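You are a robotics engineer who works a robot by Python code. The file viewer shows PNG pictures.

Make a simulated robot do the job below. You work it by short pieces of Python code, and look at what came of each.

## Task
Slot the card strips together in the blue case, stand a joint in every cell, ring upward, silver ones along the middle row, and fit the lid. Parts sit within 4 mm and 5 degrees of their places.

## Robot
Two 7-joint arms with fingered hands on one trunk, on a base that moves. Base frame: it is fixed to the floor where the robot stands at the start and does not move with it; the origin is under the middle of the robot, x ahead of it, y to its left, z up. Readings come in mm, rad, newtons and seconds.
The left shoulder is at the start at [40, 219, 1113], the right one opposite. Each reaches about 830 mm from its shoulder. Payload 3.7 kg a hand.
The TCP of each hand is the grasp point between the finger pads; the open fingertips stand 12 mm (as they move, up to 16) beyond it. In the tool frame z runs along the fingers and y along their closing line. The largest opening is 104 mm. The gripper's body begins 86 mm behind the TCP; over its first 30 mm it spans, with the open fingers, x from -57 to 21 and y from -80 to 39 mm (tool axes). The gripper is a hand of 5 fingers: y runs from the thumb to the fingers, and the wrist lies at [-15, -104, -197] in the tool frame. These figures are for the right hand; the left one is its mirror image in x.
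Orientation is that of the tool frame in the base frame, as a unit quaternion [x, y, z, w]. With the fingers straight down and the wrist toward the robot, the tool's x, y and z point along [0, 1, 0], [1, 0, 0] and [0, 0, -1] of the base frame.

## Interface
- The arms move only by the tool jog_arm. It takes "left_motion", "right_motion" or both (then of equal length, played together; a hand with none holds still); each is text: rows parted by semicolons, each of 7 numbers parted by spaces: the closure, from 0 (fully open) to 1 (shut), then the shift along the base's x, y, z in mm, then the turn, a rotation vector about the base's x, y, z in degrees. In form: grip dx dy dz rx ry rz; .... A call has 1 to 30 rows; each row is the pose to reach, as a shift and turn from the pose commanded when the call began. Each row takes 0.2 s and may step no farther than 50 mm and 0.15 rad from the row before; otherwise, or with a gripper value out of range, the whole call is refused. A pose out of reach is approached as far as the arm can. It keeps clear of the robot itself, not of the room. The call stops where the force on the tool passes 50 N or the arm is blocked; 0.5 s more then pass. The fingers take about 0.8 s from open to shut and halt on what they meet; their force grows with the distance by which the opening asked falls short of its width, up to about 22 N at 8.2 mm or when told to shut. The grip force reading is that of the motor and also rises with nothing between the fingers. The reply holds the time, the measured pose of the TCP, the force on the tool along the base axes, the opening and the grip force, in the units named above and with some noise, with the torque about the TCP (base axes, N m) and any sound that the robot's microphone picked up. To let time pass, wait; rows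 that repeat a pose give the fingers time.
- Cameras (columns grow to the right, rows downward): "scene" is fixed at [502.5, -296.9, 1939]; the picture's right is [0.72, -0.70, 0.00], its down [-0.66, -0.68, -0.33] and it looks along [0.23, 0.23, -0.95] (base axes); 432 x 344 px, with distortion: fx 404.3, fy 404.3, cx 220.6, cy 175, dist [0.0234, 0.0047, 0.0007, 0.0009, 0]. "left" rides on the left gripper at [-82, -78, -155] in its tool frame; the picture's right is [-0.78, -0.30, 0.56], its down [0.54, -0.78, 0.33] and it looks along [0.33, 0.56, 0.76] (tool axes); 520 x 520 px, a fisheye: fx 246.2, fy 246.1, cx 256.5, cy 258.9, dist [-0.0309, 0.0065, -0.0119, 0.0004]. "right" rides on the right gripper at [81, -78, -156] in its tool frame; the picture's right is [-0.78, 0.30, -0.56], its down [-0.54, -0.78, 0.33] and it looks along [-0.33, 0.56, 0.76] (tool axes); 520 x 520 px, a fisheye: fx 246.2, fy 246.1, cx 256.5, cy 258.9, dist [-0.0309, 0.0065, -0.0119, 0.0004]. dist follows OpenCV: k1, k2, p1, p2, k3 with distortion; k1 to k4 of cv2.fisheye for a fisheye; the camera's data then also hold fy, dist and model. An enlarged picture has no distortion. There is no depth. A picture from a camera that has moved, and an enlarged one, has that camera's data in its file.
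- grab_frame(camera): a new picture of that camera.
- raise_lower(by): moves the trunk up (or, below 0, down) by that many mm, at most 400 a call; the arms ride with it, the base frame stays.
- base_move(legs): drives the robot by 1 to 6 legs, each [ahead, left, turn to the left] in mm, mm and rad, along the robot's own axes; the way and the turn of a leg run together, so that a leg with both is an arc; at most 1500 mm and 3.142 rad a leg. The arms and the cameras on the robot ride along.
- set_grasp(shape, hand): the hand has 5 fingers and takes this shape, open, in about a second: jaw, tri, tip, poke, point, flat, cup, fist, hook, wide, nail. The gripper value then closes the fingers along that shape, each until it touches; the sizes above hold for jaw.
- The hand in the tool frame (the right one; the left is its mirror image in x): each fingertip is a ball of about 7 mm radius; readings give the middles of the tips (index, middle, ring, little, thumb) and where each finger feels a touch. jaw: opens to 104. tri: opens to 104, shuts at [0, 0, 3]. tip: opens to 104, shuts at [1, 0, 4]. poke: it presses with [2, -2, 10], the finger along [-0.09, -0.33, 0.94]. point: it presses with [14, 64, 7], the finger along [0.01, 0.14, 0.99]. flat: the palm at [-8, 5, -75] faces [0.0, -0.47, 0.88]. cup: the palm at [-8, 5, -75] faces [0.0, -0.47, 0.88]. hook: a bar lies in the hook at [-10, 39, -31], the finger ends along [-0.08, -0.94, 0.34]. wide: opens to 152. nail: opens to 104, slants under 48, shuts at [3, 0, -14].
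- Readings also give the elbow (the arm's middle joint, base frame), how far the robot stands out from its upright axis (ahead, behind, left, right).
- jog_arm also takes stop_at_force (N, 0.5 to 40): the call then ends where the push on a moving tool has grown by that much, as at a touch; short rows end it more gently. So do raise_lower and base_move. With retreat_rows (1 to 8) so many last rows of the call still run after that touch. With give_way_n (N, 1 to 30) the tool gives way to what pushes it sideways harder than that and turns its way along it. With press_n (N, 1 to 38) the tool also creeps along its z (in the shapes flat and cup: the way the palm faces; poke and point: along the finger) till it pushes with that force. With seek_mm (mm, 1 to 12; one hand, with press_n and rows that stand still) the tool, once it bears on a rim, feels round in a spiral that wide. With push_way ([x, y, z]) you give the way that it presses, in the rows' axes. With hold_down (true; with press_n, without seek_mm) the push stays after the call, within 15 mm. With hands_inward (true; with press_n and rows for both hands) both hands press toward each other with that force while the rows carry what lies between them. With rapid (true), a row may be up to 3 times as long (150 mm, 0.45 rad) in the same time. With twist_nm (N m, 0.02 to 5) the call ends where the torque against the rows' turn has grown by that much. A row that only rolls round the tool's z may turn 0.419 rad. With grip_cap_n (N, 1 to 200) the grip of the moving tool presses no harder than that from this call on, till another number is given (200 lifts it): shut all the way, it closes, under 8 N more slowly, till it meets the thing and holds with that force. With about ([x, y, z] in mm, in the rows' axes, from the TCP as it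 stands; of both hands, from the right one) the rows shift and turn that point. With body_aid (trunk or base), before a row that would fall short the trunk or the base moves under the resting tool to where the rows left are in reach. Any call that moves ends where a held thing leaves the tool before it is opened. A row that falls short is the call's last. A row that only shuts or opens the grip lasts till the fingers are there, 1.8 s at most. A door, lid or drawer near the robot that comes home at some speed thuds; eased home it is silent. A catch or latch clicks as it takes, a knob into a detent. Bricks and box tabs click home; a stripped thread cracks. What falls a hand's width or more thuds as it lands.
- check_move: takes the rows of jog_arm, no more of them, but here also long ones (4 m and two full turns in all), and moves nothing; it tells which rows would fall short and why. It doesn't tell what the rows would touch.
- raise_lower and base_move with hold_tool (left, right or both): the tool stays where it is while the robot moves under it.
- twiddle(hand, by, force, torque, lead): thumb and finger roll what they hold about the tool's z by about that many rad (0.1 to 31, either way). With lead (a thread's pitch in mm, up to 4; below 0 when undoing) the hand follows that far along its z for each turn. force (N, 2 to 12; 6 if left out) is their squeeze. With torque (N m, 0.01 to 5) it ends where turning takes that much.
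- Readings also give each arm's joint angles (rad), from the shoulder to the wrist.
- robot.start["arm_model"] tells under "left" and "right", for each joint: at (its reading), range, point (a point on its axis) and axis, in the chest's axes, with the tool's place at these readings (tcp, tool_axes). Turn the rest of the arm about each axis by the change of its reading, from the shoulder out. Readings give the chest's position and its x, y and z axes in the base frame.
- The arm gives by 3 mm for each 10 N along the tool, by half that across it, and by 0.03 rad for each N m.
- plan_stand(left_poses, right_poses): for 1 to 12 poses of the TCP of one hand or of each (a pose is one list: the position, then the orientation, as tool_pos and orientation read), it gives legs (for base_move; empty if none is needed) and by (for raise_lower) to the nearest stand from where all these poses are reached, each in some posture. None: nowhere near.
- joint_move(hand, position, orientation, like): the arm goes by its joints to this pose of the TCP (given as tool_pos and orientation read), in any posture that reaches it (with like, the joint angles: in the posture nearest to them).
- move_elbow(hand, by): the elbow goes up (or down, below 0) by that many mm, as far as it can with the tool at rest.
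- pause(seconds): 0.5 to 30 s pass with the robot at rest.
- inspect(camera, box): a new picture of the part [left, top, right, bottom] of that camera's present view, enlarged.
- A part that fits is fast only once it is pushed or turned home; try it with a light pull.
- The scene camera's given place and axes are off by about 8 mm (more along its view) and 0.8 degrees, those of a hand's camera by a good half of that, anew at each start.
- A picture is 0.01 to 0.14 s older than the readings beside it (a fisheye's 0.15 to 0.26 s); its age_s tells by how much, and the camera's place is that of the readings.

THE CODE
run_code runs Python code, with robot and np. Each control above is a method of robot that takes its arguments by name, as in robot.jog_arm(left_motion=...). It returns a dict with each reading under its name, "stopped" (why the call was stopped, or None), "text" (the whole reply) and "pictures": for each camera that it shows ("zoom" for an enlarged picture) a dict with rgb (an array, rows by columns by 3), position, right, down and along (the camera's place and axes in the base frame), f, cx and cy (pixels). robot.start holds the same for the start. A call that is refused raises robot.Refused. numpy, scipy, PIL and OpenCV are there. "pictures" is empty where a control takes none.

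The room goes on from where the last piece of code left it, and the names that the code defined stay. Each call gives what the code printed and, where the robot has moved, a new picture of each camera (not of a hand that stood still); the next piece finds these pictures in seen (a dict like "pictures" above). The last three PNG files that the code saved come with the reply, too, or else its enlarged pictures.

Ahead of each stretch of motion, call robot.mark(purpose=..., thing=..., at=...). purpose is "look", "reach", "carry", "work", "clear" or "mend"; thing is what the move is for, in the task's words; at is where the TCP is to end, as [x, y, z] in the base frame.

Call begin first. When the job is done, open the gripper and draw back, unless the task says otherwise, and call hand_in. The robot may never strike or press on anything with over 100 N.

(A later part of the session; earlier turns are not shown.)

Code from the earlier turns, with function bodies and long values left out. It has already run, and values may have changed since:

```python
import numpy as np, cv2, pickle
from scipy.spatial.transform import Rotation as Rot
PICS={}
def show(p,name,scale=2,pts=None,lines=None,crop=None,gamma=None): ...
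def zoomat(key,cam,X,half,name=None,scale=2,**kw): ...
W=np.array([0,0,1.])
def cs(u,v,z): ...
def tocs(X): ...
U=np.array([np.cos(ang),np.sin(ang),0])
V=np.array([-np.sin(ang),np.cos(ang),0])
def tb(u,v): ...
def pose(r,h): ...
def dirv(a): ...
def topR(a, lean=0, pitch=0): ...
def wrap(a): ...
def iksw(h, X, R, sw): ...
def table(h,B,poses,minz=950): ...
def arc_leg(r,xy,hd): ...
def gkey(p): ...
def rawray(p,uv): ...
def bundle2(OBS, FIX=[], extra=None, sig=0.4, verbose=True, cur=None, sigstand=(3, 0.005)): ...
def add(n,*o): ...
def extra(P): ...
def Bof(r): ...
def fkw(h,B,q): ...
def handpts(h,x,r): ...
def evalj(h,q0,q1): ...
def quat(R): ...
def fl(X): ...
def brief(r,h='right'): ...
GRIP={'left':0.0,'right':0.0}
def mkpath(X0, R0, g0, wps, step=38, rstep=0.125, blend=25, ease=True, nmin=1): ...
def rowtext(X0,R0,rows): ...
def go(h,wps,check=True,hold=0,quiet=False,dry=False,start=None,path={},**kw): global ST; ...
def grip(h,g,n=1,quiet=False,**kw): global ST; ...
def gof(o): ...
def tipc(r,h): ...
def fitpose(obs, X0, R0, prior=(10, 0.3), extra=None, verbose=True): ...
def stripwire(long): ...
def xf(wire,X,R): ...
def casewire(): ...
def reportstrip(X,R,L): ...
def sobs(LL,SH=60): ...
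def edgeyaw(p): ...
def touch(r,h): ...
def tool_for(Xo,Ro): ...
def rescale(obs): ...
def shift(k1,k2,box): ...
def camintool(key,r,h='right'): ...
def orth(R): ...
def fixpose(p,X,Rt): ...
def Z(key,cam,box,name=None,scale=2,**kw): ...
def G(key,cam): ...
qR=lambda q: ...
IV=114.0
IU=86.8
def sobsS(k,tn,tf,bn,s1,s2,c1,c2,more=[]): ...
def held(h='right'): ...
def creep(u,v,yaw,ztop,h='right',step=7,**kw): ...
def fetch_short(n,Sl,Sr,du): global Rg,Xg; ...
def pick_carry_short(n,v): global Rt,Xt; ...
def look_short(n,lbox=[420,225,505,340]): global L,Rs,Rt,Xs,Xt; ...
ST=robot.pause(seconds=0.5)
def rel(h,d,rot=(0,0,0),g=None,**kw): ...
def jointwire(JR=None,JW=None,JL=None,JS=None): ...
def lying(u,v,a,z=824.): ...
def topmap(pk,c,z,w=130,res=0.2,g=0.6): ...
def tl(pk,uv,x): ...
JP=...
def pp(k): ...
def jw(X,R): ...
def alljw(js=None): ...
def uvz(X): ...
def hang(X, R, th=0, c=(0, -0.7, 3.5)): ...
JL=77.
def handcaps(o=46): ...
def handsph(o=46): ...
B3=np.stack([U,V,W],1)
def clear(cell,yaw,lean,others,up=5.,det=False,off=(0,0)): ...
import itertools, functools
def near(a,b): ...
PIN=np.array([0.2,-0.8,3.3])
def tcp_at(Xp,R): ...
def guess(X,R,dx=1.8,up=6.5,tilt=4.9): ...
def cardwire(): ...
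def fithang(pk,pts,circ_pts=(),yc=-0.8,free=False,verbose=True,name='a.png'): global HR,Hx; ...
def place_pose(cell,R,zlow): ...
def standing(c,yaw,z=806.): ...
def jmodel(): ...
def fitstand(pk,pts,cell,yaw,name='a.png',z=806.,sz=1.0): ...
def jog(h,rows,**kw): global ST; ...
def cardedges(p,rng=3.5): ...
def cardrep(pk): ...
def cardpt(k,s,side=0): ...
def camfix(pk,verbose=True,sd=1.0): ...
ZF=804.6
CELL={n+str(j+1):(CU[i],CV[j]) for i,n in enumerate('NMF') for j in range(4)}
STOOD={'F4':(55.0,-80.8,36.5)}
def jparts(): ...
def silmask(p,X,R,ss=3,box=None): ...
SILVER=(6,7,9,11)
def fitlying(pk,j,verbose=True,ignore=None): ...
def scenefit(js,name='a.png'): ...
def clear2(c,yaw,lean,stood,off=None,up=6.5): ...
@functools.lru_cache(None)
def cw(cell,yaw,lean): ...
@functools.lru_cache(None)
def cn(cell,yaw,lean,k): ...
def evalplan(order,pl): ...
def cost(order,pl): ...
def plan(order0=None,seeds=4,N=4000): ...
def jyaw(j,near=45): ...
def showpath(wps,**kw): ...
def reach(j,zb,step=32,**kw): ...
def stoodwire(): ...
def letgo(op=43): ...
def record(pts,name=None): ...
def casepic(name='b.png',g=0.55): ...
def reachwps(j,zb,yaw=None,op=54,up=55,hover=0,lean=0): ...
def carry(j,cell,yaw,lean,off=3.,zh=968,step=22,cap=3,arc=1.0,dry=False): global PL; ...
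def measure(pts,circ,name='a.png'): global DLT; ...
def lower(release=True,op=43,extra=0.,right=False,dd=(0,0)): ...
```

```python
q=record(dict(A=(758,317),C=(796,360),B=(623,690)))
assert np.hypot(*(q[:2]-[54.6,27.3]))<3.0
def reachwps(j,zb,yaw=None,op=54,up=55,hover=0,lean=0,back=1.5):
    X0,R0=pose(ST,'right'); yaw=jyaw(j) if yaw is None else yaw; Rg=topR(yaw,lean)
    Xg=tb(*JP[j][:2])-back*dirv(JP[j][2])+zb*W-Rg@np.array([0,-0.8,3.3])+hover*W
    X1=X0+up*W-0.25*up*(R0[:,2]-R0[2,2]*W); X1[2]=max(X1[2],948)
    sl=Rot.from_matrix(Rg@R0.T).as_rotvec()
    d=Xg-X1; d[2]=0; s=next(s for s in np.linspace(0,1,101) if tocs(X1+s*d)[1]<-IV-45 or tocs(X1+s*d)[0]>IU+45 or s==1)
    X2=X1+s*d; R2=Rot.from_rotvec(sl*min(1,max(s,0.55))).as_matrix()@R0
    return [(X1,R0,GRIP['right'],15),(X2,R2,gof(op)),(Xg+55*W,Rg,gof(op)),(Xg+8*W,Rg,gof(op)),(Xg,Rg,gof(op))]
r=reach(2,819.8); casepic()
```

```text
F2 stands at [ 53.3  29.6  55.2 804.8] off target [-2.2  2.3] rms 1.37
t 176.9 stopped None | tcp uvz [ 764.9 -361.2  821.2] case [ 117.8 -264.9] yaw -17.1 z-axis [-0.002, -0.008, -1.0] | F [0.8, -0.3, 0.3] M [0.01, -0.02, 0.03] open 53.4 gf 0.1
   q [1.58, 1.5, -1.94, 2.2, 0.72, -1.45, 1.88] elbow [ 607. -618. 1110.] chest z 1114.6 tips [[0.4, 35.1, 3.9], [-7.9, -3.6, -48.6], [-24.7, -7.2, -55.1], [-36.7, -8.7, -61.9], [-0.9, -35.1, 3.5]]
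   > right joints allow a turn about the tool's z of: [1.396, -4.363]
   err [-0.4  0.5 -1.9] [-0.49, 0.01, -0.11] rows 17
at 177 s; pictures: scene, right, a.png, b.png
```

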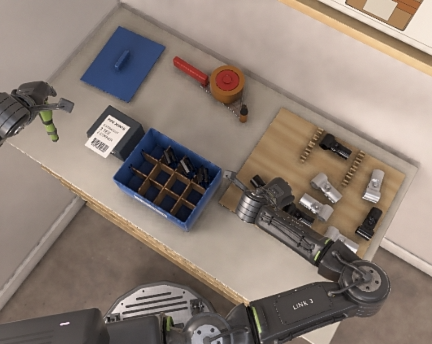

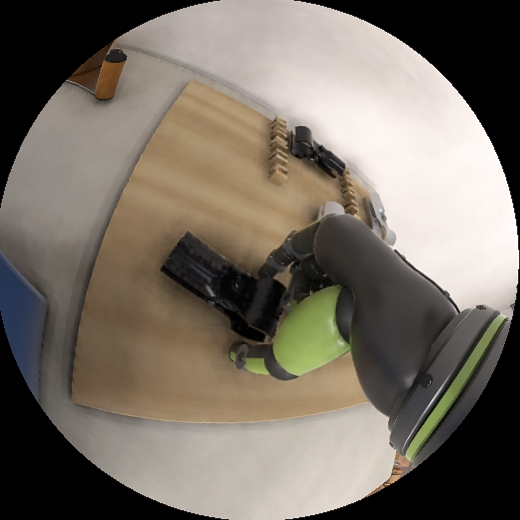

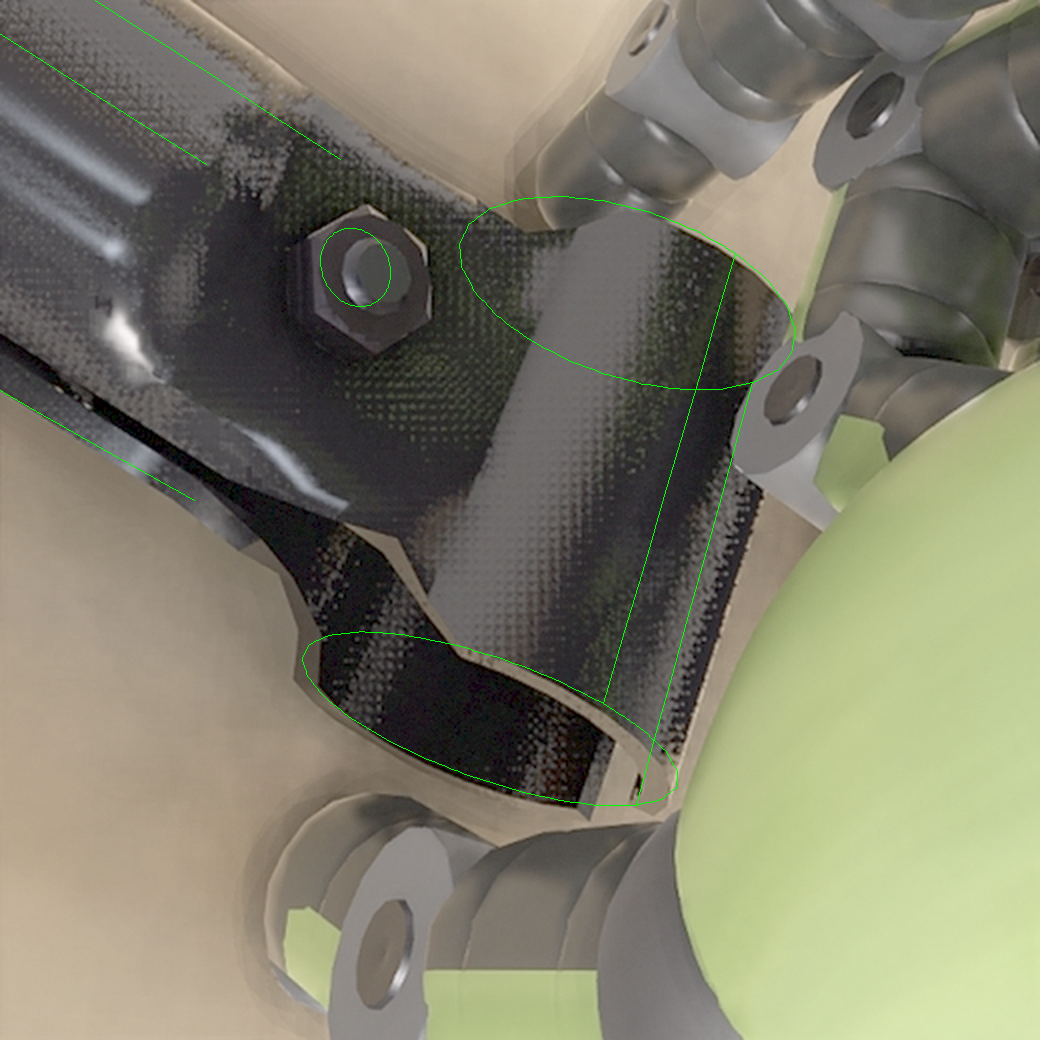

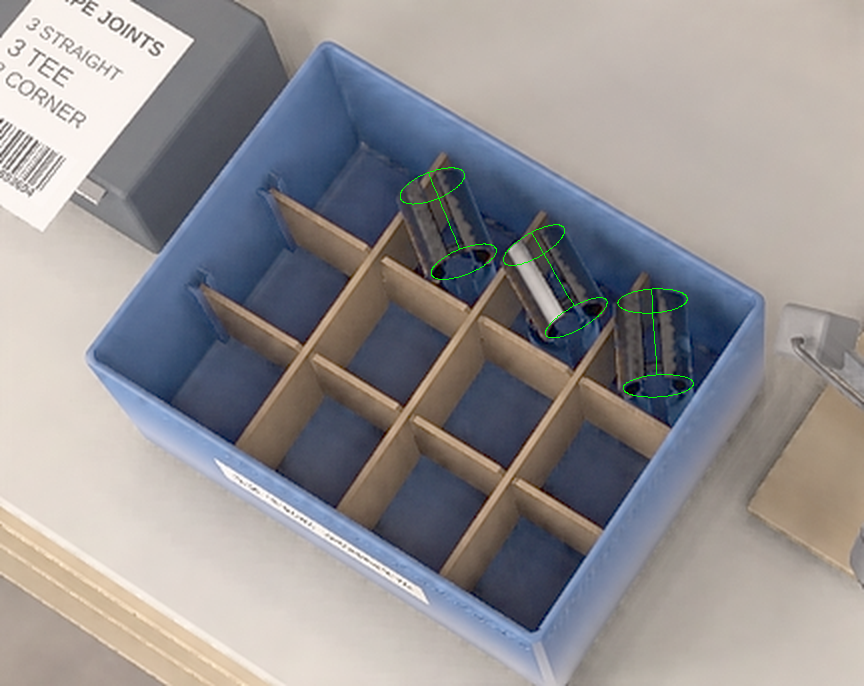

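```python
r=carry(2,'N2',62,-15,off=-4,cap=4.5,zh=964)
```

```text
CHECK 26 every row is in reach
{'step': 22, 'rstep': 0.135}
closed: open 34.2 gf 4.7 [[0.8, 20.4, 6.5], None, None, None, [0.0, -20.8, 4.0]]
t 184.1 stopped None | tcp uvz [598.  -70.3 967. ] case [-49.2  26. ] yaw 62.0 z-axis [-0.234, 0.128, -0.964] | F [0.5, 0.4, -1.5] M [-0.03, 0.01, 0.01] open 33.4 gf 4.8
   q [1.77, 1.0, -1.66, 2.16, 1.34, -0.96, 1.01] elbow [ 677. -480. 1152.] chest z 1115.6 tips [[0.0, 23.9, 3.5], [-8.0, -3.8, -56.2], [-24.9, -6.3, -62.8], [-36.0, -6.6, -69.3], [-1.3, -27.5, 2.8]]
   > left_mean force: [-0.03, -0.11, -0.15]
   > right_mean force: [0.17, 0.2, -1.15]
   > right_touch: [[-0.3, 18.9, 3.5], -, -, -, [-1.4, -21.0, 3.0]]
   > right joints allow a turn about the tool's z of: [2.793, -3.491]
   err [ 1.4  0.7 -0.1] [0.27, 0.38, -0.04] rows 28
hw2 cam shift uvz [-2.1  0.2  0.4] {'LF': 39, 'LN': 37, 'SL': 14, 'SM': 17, 'SR': 47}
at 184 s; pictures: scene, right, a.png
```

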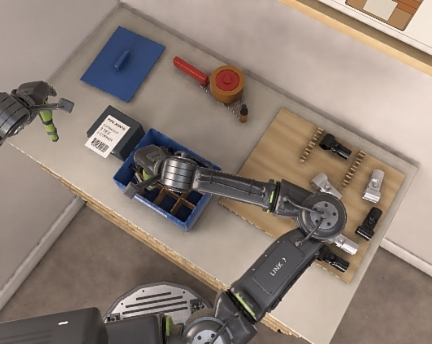

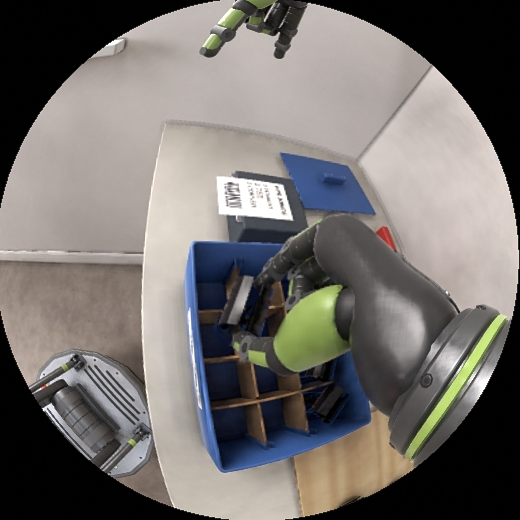

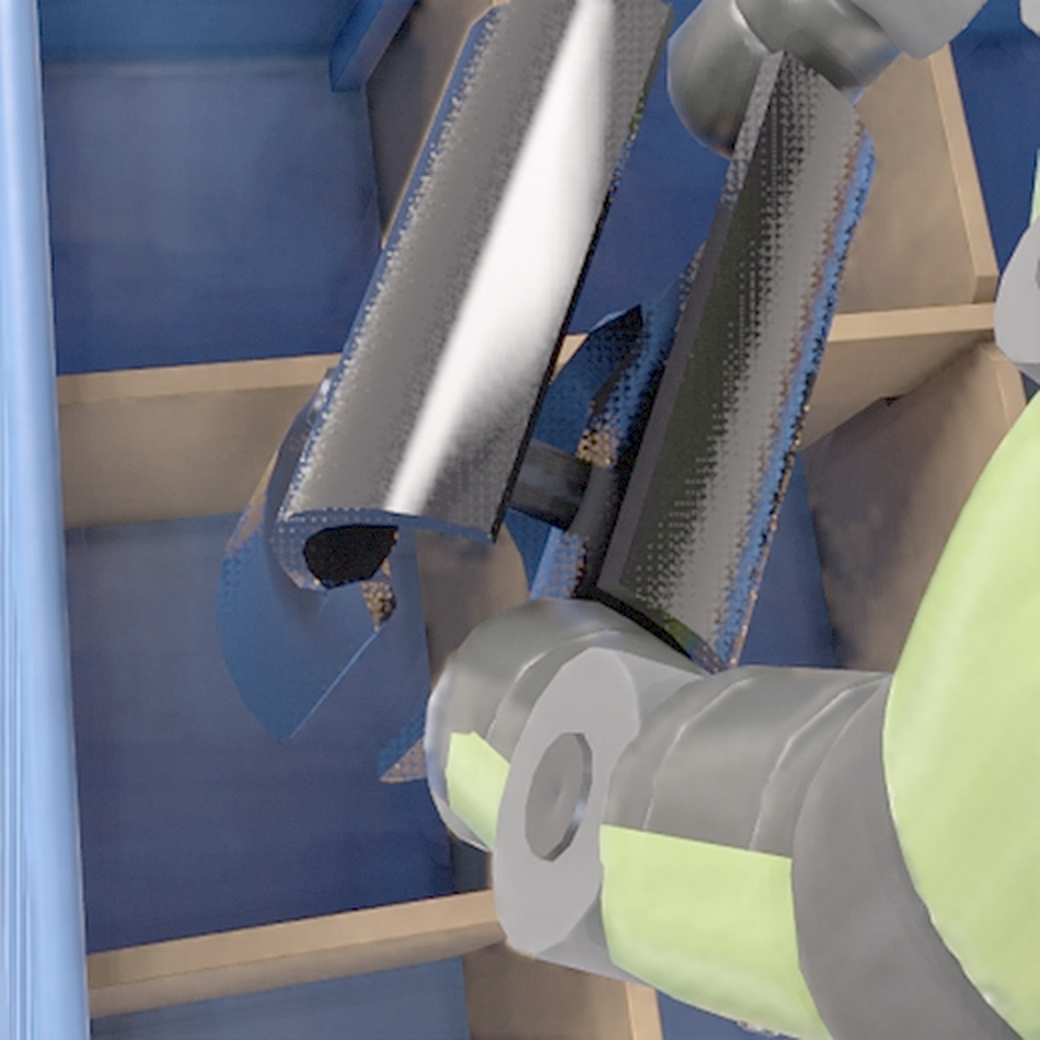

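```python
measure(dict(A=(668,6),B=(488,537),C=(783,52),D=(597,588),E=(282,742),F=(379,781)),[(219,620),(226,555),(240,695)])
```

```text
ring centre tool [ 3.8 -1.5  7.4] pinch in joint frame [0.6 2.7 4.7] model [ 4.3  4.6 77.  15.1] rms 1.78
foot-pinch (xh,y,z) [  0.5  -1.1 -79.8] tilt top->xh 3.0, ->y 0.3 foot case [-51.3  25.3 884. ] ring case [-54.8  27.3 960.9]
move uvz [ -2.1   1.9 -79. ] final pinch [-54.7  27.8 885.3] clear wall/neighbour [ 8.9 39.4]
at 184 s; pictures: a.png
```

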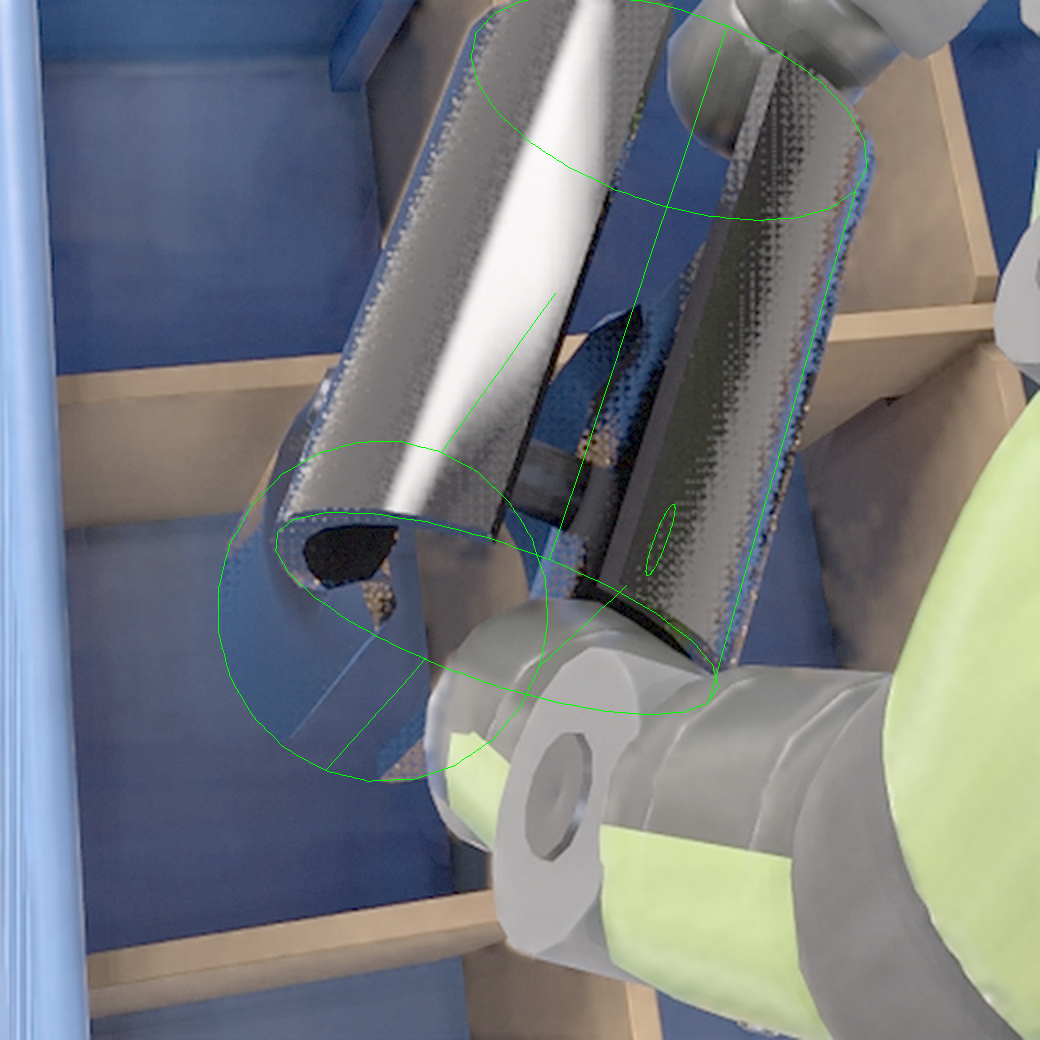

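```python
lower(right=True)
```

```text
righting [ 3.7 -2.2 -1. ]
down: F [-0.3, -0.1, 1.4] open 33.5 stopped None tcp [-49.3  26.4 888.6]
d2 cam shift uvz [-0.4  1.1 -0.3] {'LF': 0, 'LN': 17, 'SL': 15, 'SM': 6, 'SR': 0}
open 43.1 F [0.4, -0.4, -0.7] None None
e2 cam shift uvz [-0.8  0.8 -0.4] {'LF': 0, 'LN': 16, 'SL': 15, 'SM': 6, 'SR': 0}
at 188 s; pictures: scene, right, b.png, a.png
```

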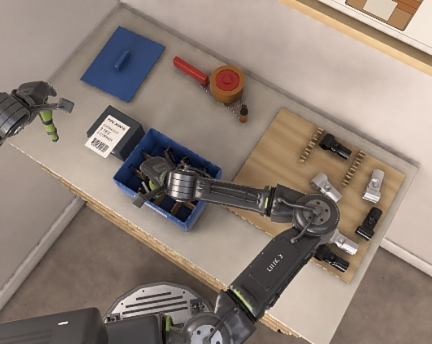

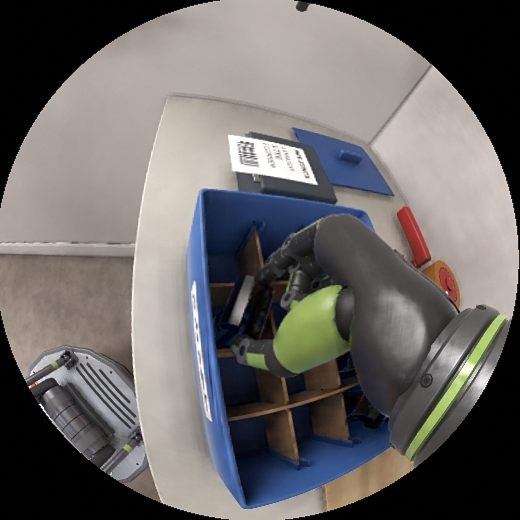

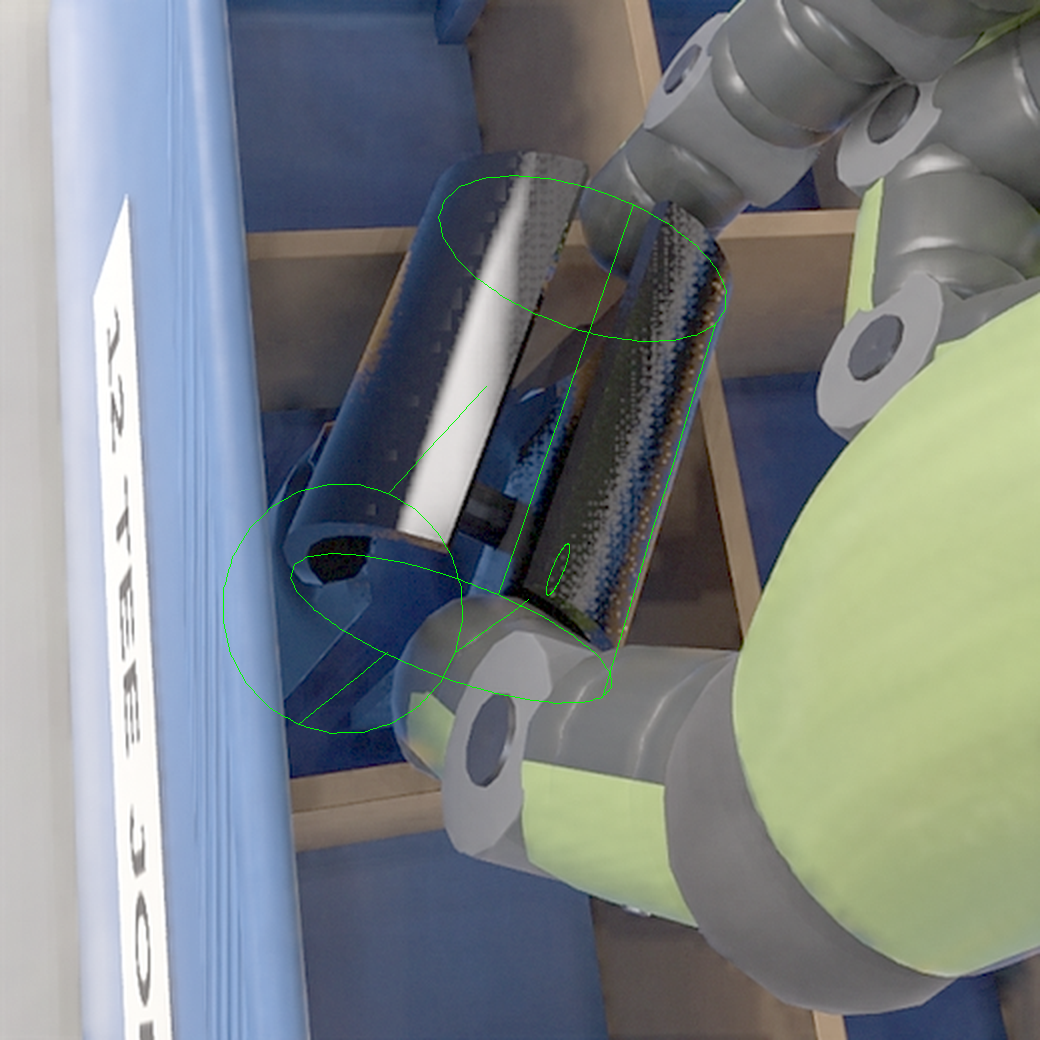

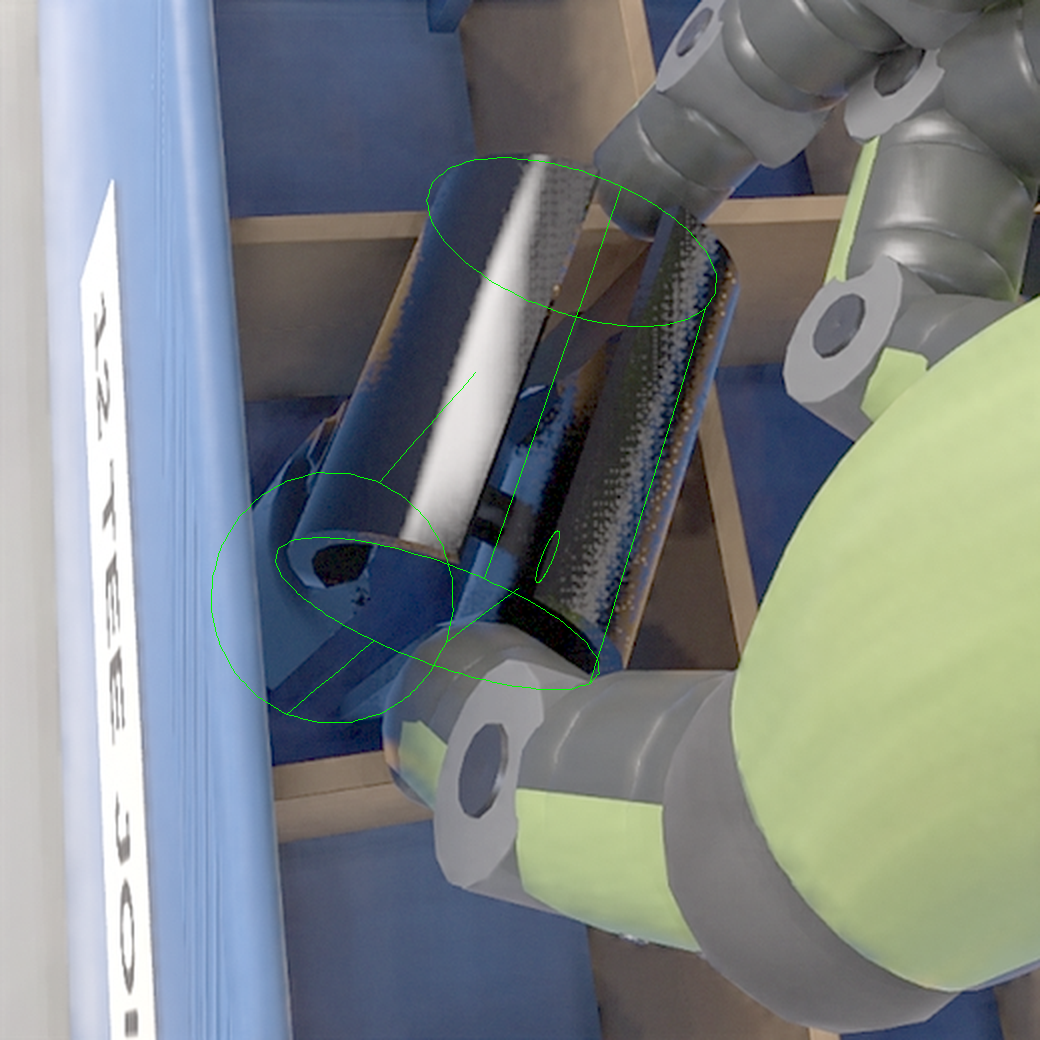

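```python
q=record(dict(A=(597,173),B=(456,557),C=(685,207),D=(533,600)))
print(PICS['J_s']['position'],PICS['sc']['position'],PICS['J_s']['along'],PICS['sc']['along'])
f7=fitlying('J_s',7); f5=fitlying('J_s',5); f6=fitlying('J_s',6)
old=dict(JP); JP[5]=f5; JP[6]=f6
show(PICS['J_s'],'a.png',lines=alljw([5,6,7]),gamma=0.6)
```

```text
N2 stands at [-53.9  27.2  60.6 804.7] off target [ 1.6 -0.1] rms 2.13
[ 502.5 -296.9 1939. ] [ 502.5 -296.9 1939. ] [ 0.2  0.2 -0.9] [ 0.2  0.2 -0.9]
J 7 [ 883.2 -455.8   72. ] -> [ 883.2 -455.8   70.9]
J 5 [ 761 -420   86] -> [ 760.6 -420.1   89. ]
J 6 [ 809.5 -513.7  -94. ] -> [ 806.6 -512.3  -93.6]
at 188 s; pictures: a.png
```

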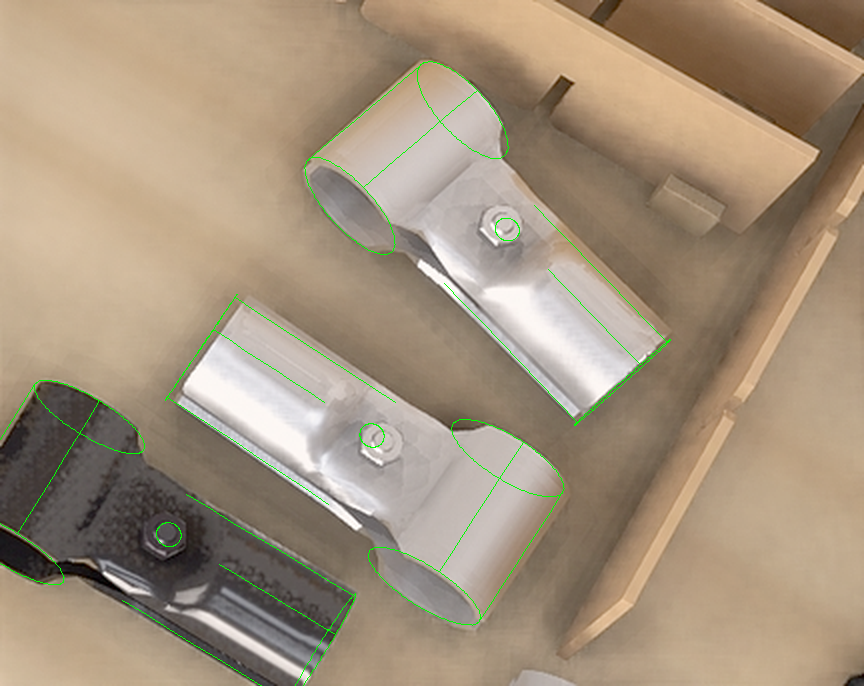

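```python
JP[6]=(806.8,-513.5,-93.6)
r=reach(5,824.5,op=52); casepic()
```

```text
t 192.0 stopped None | tcp uvz [ 759.4 -421.4  828.7] case [ 112.3 -325.2] yaw -1.0 z-axis [-0.006, -0.002, -1.0] | F [0.3, 0.3, 0.5] M [-0.03, -0.04, -0.01] open 50.8 gf 0.0
   q [1.63, 1.83, -1.95, 2.25, 0.7, -1.15, 1.4] elbow [ 524. -686. 1101.] chest z 1111.1 tips [[0.2, 31.9, 4.3], [-9.8, -4.7, -46.4], [-25.0, -7.1, -56.4], [-37.0, -8.2, -62.0], [-0.4, -33.5, 2.3]]
   > right joints allow a turn about the tool's z of: [1.745, -4.014]
   err [-2.  -0.3  0.9] [-0.2, 0.3, 0.08] rows 19
at 192 s; pictures: scene, right, a.png, b.png
```

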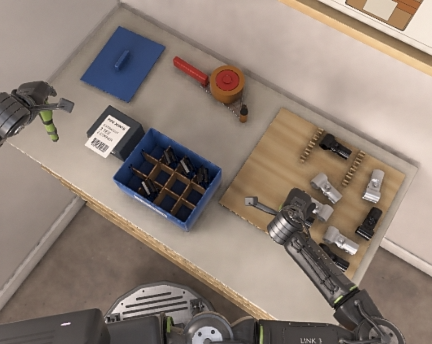

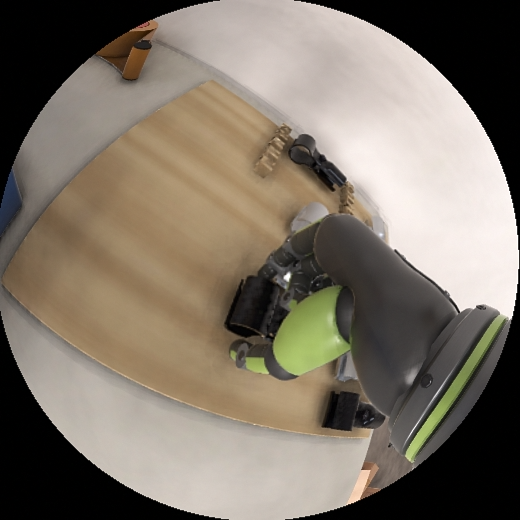

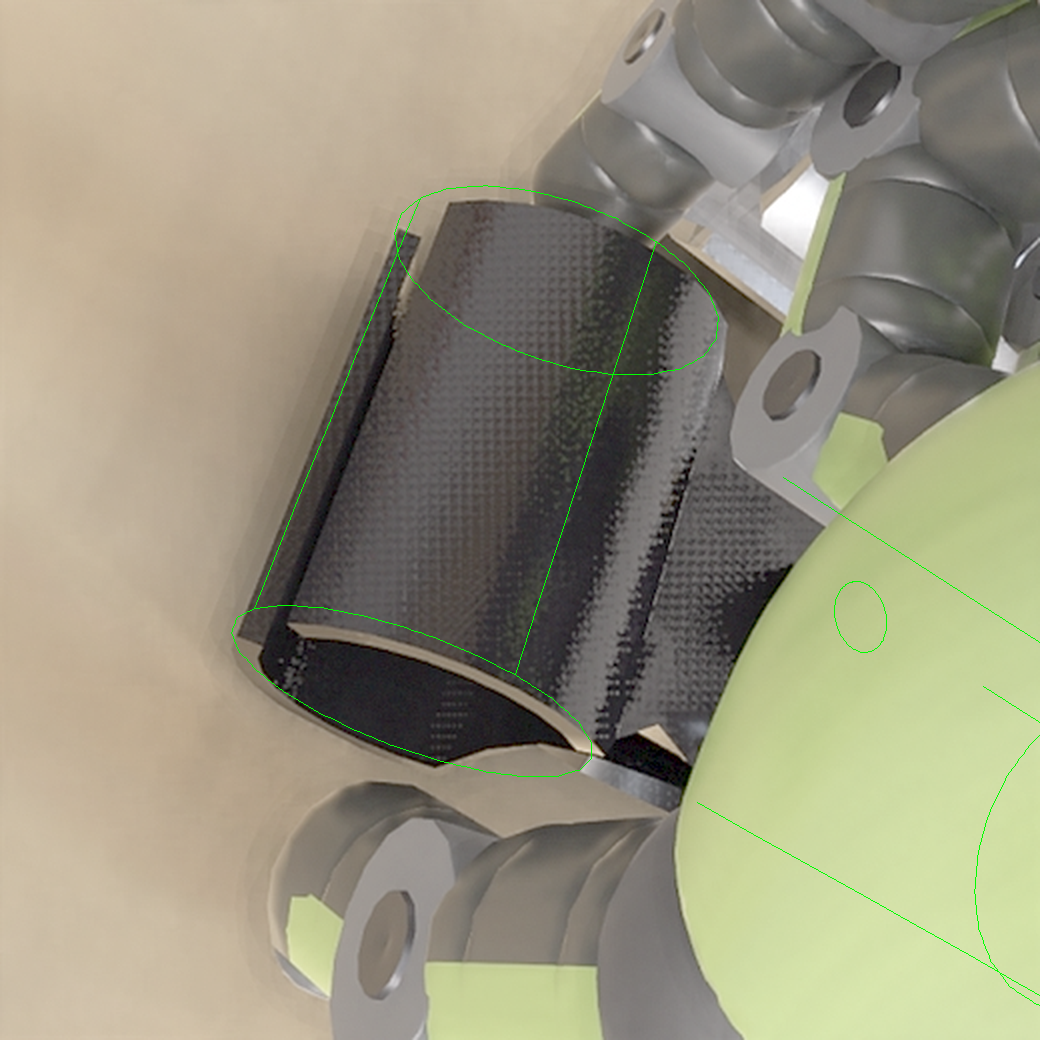

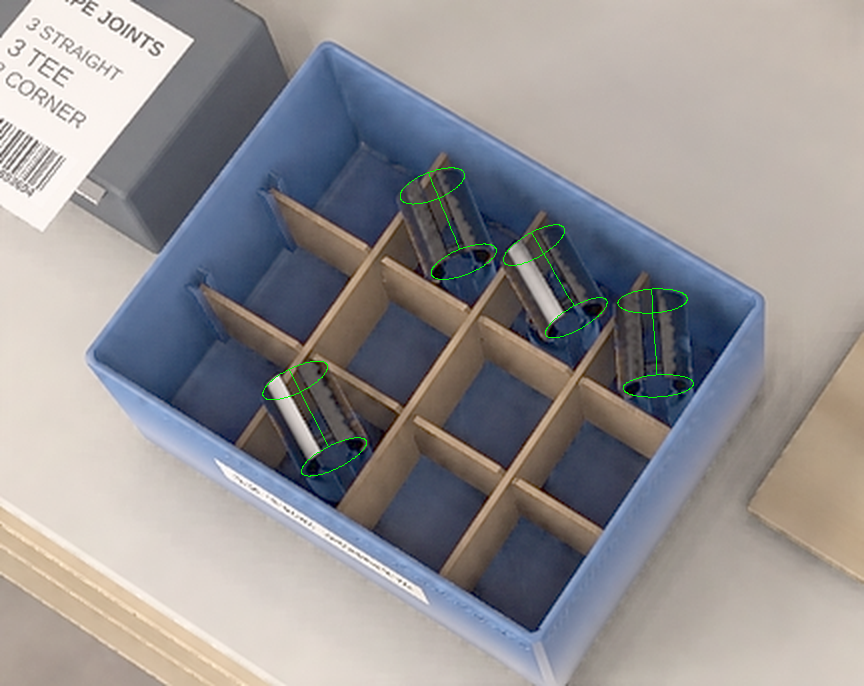

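```python
LEANS=[-30,-25,-20,-15,-10,0,10,15,20,25,30]
@functools.lru_cache(None)
def cw(cell,yaw,lean): return clear2(CELL[cell],yaw,lean,[],off=3*np.sign(lean),up=5)[0]
@functools.lru_cache(None)
def cn(cell,yaw,lean,k): return clear2(CELL[cell],yaw,lean,[k],off=3*np.sign(lean),up=5)[1]
plan(None,4,3000)
for c,y,ls in (('F1',135,(20,25,30,35)),('F1',-45,(-20,-25,-30,-35)),('N1',45,(-20,-25,-30,-35))):
    print(c,y,[np.round(clear2(CELL[c],y,l,list(STOOD.values()),off=3*np.sign(l),up=5),1).tolist() for l in ls],[np.round(clear2(CELL[c],y,l,list(STOOD.values()),off=3*np.sign(l),up=10),1).tolist() for l in ls])
for y3 in (45,52,60,68,75,90,105,120,128):
    print(y3,'N3',[round(min(clear2(CELL['N3'],y3,l,list(STOOD.values()),off=-3,up=5)),1) for l in (-10,-20,-30)],'N4',[np.round(clear2(CELL['N4'],-45,l,[(*CELL['N3'],y3)],off=3,up=5),1).tolist() for l in (25,30)],[np.round(clear2(CELL['N4'],135,-l,[(*CELL['N3'],y3)],off=-3,up=5),1).tolist() for l in (25,30)])
```

```text
2.15 N3(52,-25)7.2 F1(-45,-25)2.1 M2(68,0)16.7 M1(-30,-20)10.9 M4(30,15)8.3 M3(45,-15)12.3 N4(135,-25)0.6 N1(45,-25)2.2
2.32 M4(30,15)8.3 N1(45,-30)3.4 M3(38,0)13.3 M2(45,0)14.9 N3(52,-25)7.2 M1(30,-15)9.6 F1(-45,-25)0.6 N4(135,-25)0.6
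2.12 N3(52,-25)7.2 M2(112,0)19.2 M1(-22,-15)14.7 M4(30,15)8.3 N1(45,-25)2.1 F1(-45,-25)2.1 M3(45,-10)13.2 N4(135,-25)0.6
2.14 M2(45,-10)11.3 N3(52,-30)7.6 M3(52,0)12.3 M1(-22,-10)12.9 N1(45,-25)2.1 F1(-45,-25)2.1 M4(30,15)8.3 N4(135,-25)0.6
F1 135 [[1.1, 1.8], [2.6, 0.4], [3.9, -1.1], [4.6, -2.8]] [[1.5, 4.0], [2.7, 3.0], [3.9, 1.7], [4.6, 0.4]]
F1 -45 [[1.2, 3.6], [2.5, 2.1], [3.5, 0.7], [4.2, -0.8]] [[1.4, 5.5], [2.6, 4.4], [3.5, 3.3], [4.2, 2.1]]
N1 45 [[1.3, 9.8], [2.6, 9.1], [3.4, 8.1], [4.1, 6.9]] [[1.5, 11.6], [2.6, 11.2], [3.4, 10.6], [4.1, 9.7]]
45 N3 [np.float64(-1.5), np.float64(1.3), np.float64(3.9)] N4 [[2.6, 0.5], [3.9, -1.1]] [[2.5, 2.3], [3.5, 0.8]]
52 N3 [np.float64(2.7), np.float64(5.7), np.float64(7.6)] N4 [[2.6, 0.5], [3.9, -1.1]] [[2.5, 2.3], [3.5, 0.8]]
60 N3 [np.float64(5.9), np.float64(5.9), np.float64(5.8)] N4 [[2.6, 0.5], [3.9, -1.1]] [[2.5, 2.2], [3.5, 0.7]]
68 N3 [np.float64(1.9), np.float64(1.8), np.float64(1.7)] N4 [[2.6, 0.5], [3.9, -0.9]] [[2.5, 2.1], [3.5, 0.7]]
75 N3 [np.float64(-1.7), np.float64(-1.7), np.float64(-1.8)] N4 [[2.6, 0.3], [3.9, -1.0]] [[2.5, 1.8], [3.5, 0.7]]
90 N3 [np.float64(-7.4), np.float64(-7.3), np.float64(-7.2)] N4 [[2.6, 0.9], [3.9, -0.1]] [[2.5, 2.6], [3.5, 1.6]]
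105 N3 [np.float64(-7.8), np.float64(-7.9), np.float64(-8.1)] N4 [[2.6, 3.4], [3.9, 2.8]] [[2.5, 5.2], [3.5, 4.7]]
120 N3 [np.float64(-2.3), np.float64(-4.3), np.float64(-6.4)] N4 [[2.6, 7.7], [3.9, 6.8]] [[2.5, 9.5], [3.5, 8.0]]
128 N3 [np.float64(2.0), np.float64(-0.2), np.float64(-2.5)] N4 [[2.6, 9.1], [3.9, 8.0]] [[2.5, 10.9], [3.5, 8.0]]
at 192 s; pictures: none, as the robot has not moved
```

```python
def hz(j,half=50,dz=34,name='a.png'):
    X,R=pose(ST,'right'); zoomat('h%d'%j,'right',X-dz*W,half,name,gamma=0.5 if j not in SILVER else 1.0)
r=carry(5,'N3',55,-20,off=-3,cap=4.5,zh=964); hz(5,46,22)
```

```text
CHECK 27 every row is in reach
{'step': 22, 'rstep': 0.135}
closed: open 35.5 gf 4.7 [[0.2, 20.7, 3.9], None, None, None, [0.1, -19.7, 2.7]]
t 199.7 stopped None | tcp uvz [ 598.2 -126.3  966.6] case [-49. -30.] yaw 54.6 z-axis [-0.28, 0.202, -0.939] | F [-0.3, 0.1, -1.5] M [-0.02, -0.01, -0.01] open 35.0 gf 4.8
   q [1.67, 1.23, -1.55, 2.32, 1.32, -0.98, 1.08] elbow [ 654. -549. 1131.] chest z 1115.6 tips [[-0.6, 23.4, 3.5], [-9.4, -3.4, -56.3], [-25.2, -6.0, -63.6], [-37.1, -6.8, -67.9], [-0.9, -26.6, 3.1]]
   > left_mean force: [-0.18, 0.05, -0.21]
   > right_mean force: [-0.07, 0.01, -1.46]
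   > right_touch: [[0.2, 19.1, 4.4], -, -, -, [-0.6, -21.4, 3.3]]
   > right joints allow a turn about the tool's z of: [2.094, -3.84]
   err [ 2.7 -0.3 -0.4] [0.2, 0.13, -0.44] rows 30
hw5 cam shift uvz [-0.7  0.5 -0.2] {'LF': 28, 'LN': 36, 'SL': 21, 'SM': 8, 'SR': 15}
at 200 s; pictures: scene, right, a.png
```

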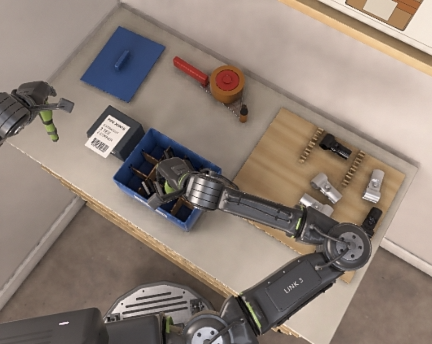

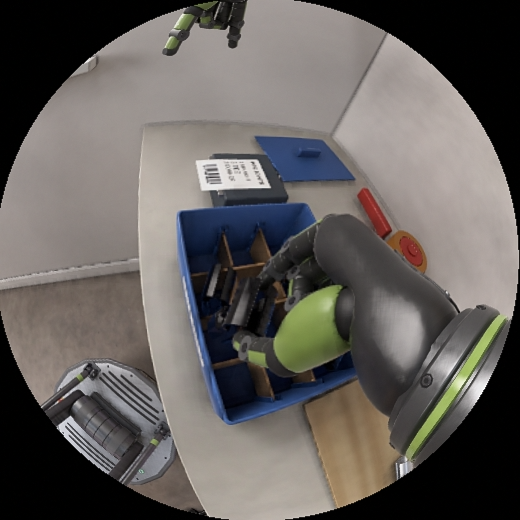

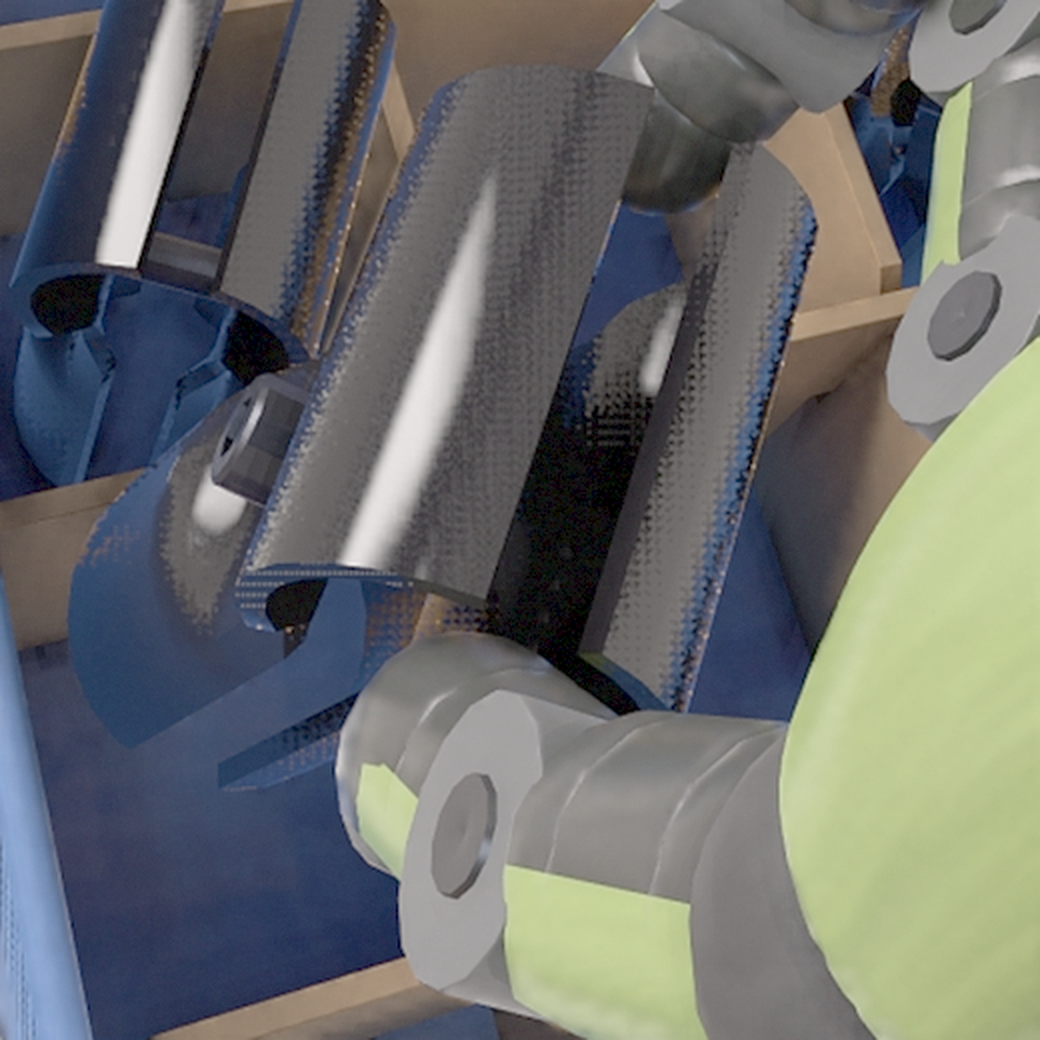

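```python
measure(dict(A=(655,88),B=(488,600),C=(755,143),D=(603,655),E=(131,749),F=(219,790),H=(238,428)),[(68,625),(78,560),(85,690)])
```

```text
ring centre tool [ 0.2 -0.6  6.1] pinch in joint frame [-0.2  2.7  0.5] model [ 4.3  4.6 77.  15.1] rms 1.05
foot-pinch (xh,y,z) [ 14.5  -0.8 -78.4] tilt top->xh -10.1, ->y 0.8 foot case [-62.7 -22.  885.2] ring case [-51.2 -29.2 961. ]
move uvz [  8.   -5.7 -77.6] final pinch [-43.3 -35.2 885.8] clear wall/neighbour [17.4 19.7]
at 200 s; pictures: a.png
```

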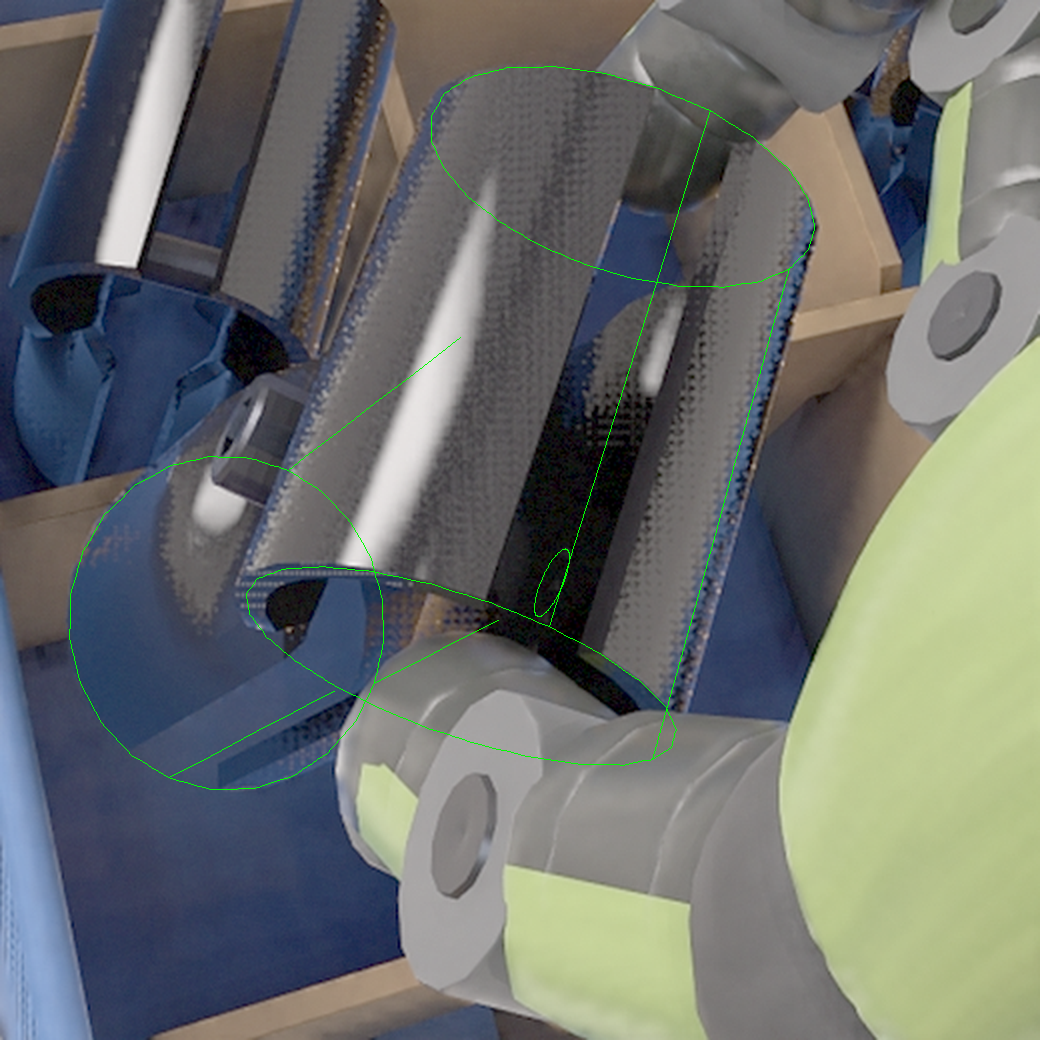

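```python
lower(right=True,release=False,extra=0.3)
```

```text
righting [-12.1   7.5  -1.5]
down: F [0.6, -1.1, 1.0] open 35.3 stopped None tcp [-53.6 -27.7 888.8]
d5 cam shift uvz [ 0.6 -0.6  0.1] {'LF': 0, 'LN': 13, 'SL': 0, 'SM': 13, 'SR': 4}
at 202 s; pictures: scene, right, b.png
```

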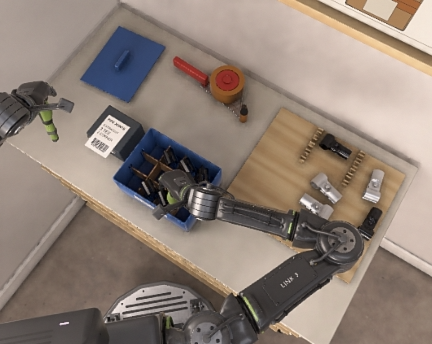

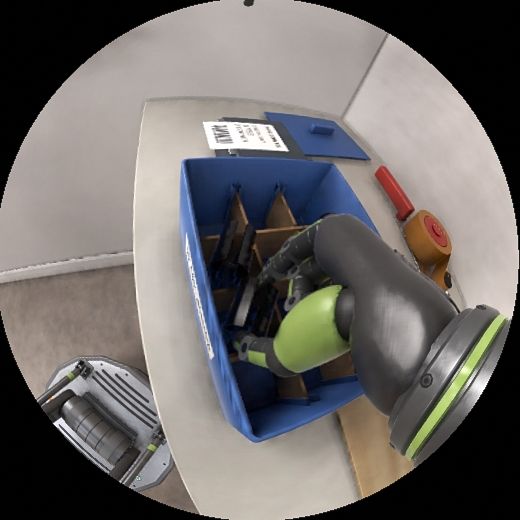

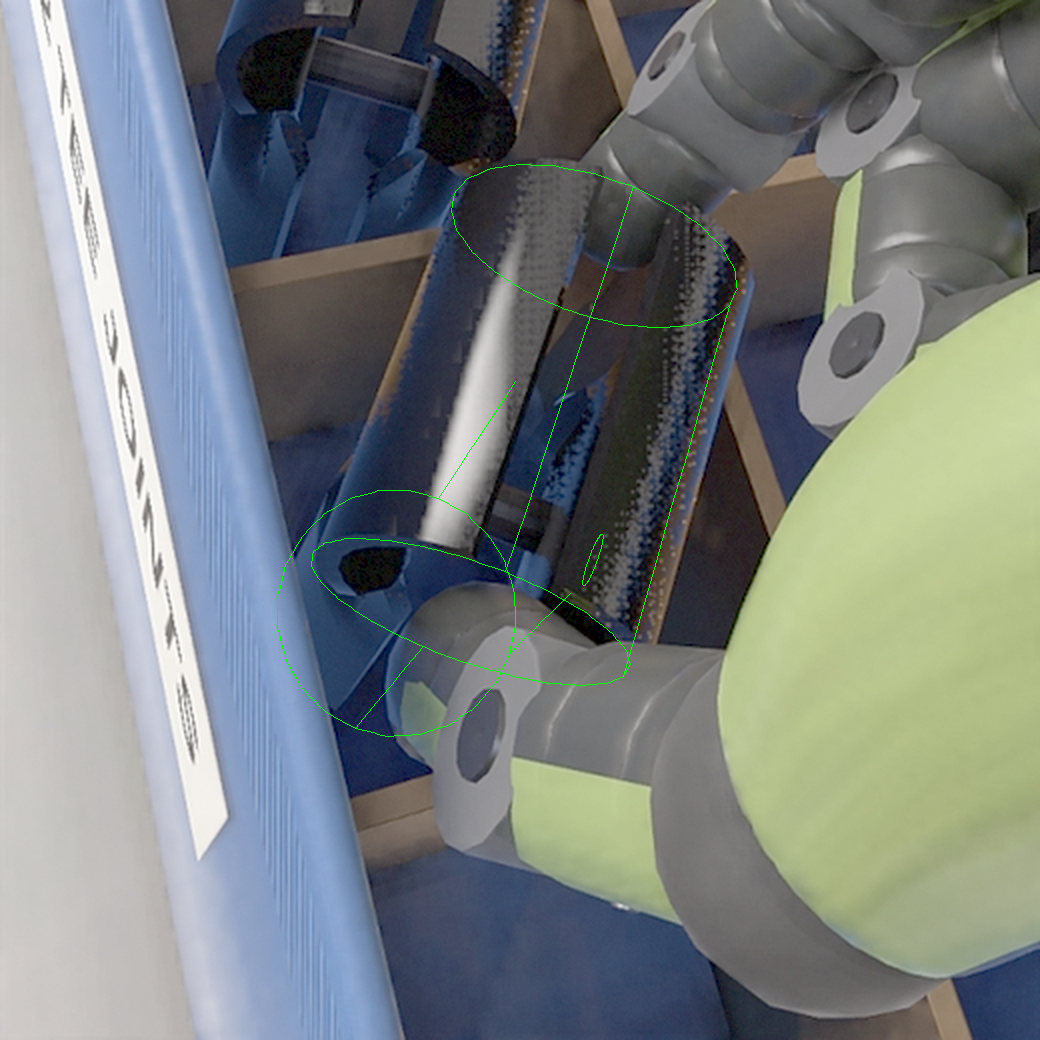

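```python
letgo()
scenefit([7,8],'b.png')
```

```text
open 42.8 F [0.2, 0.0, 0.2] None None
e5 cam shift uvz [-0.6 -0.2  0.1] {'LF': 0, 'LN': 6, 'SL': 0, 'SM': 19, 'SR': 1}
J 7 [ 883.2 -455.8   72. ] -> [ 883.1 -455.9   72.2]
J 8 [1005.6 -417.6   84.4] -> [1005.5 -417.6   84.6]
at 204 s; pictures: scene, right, a.png, b.png
```

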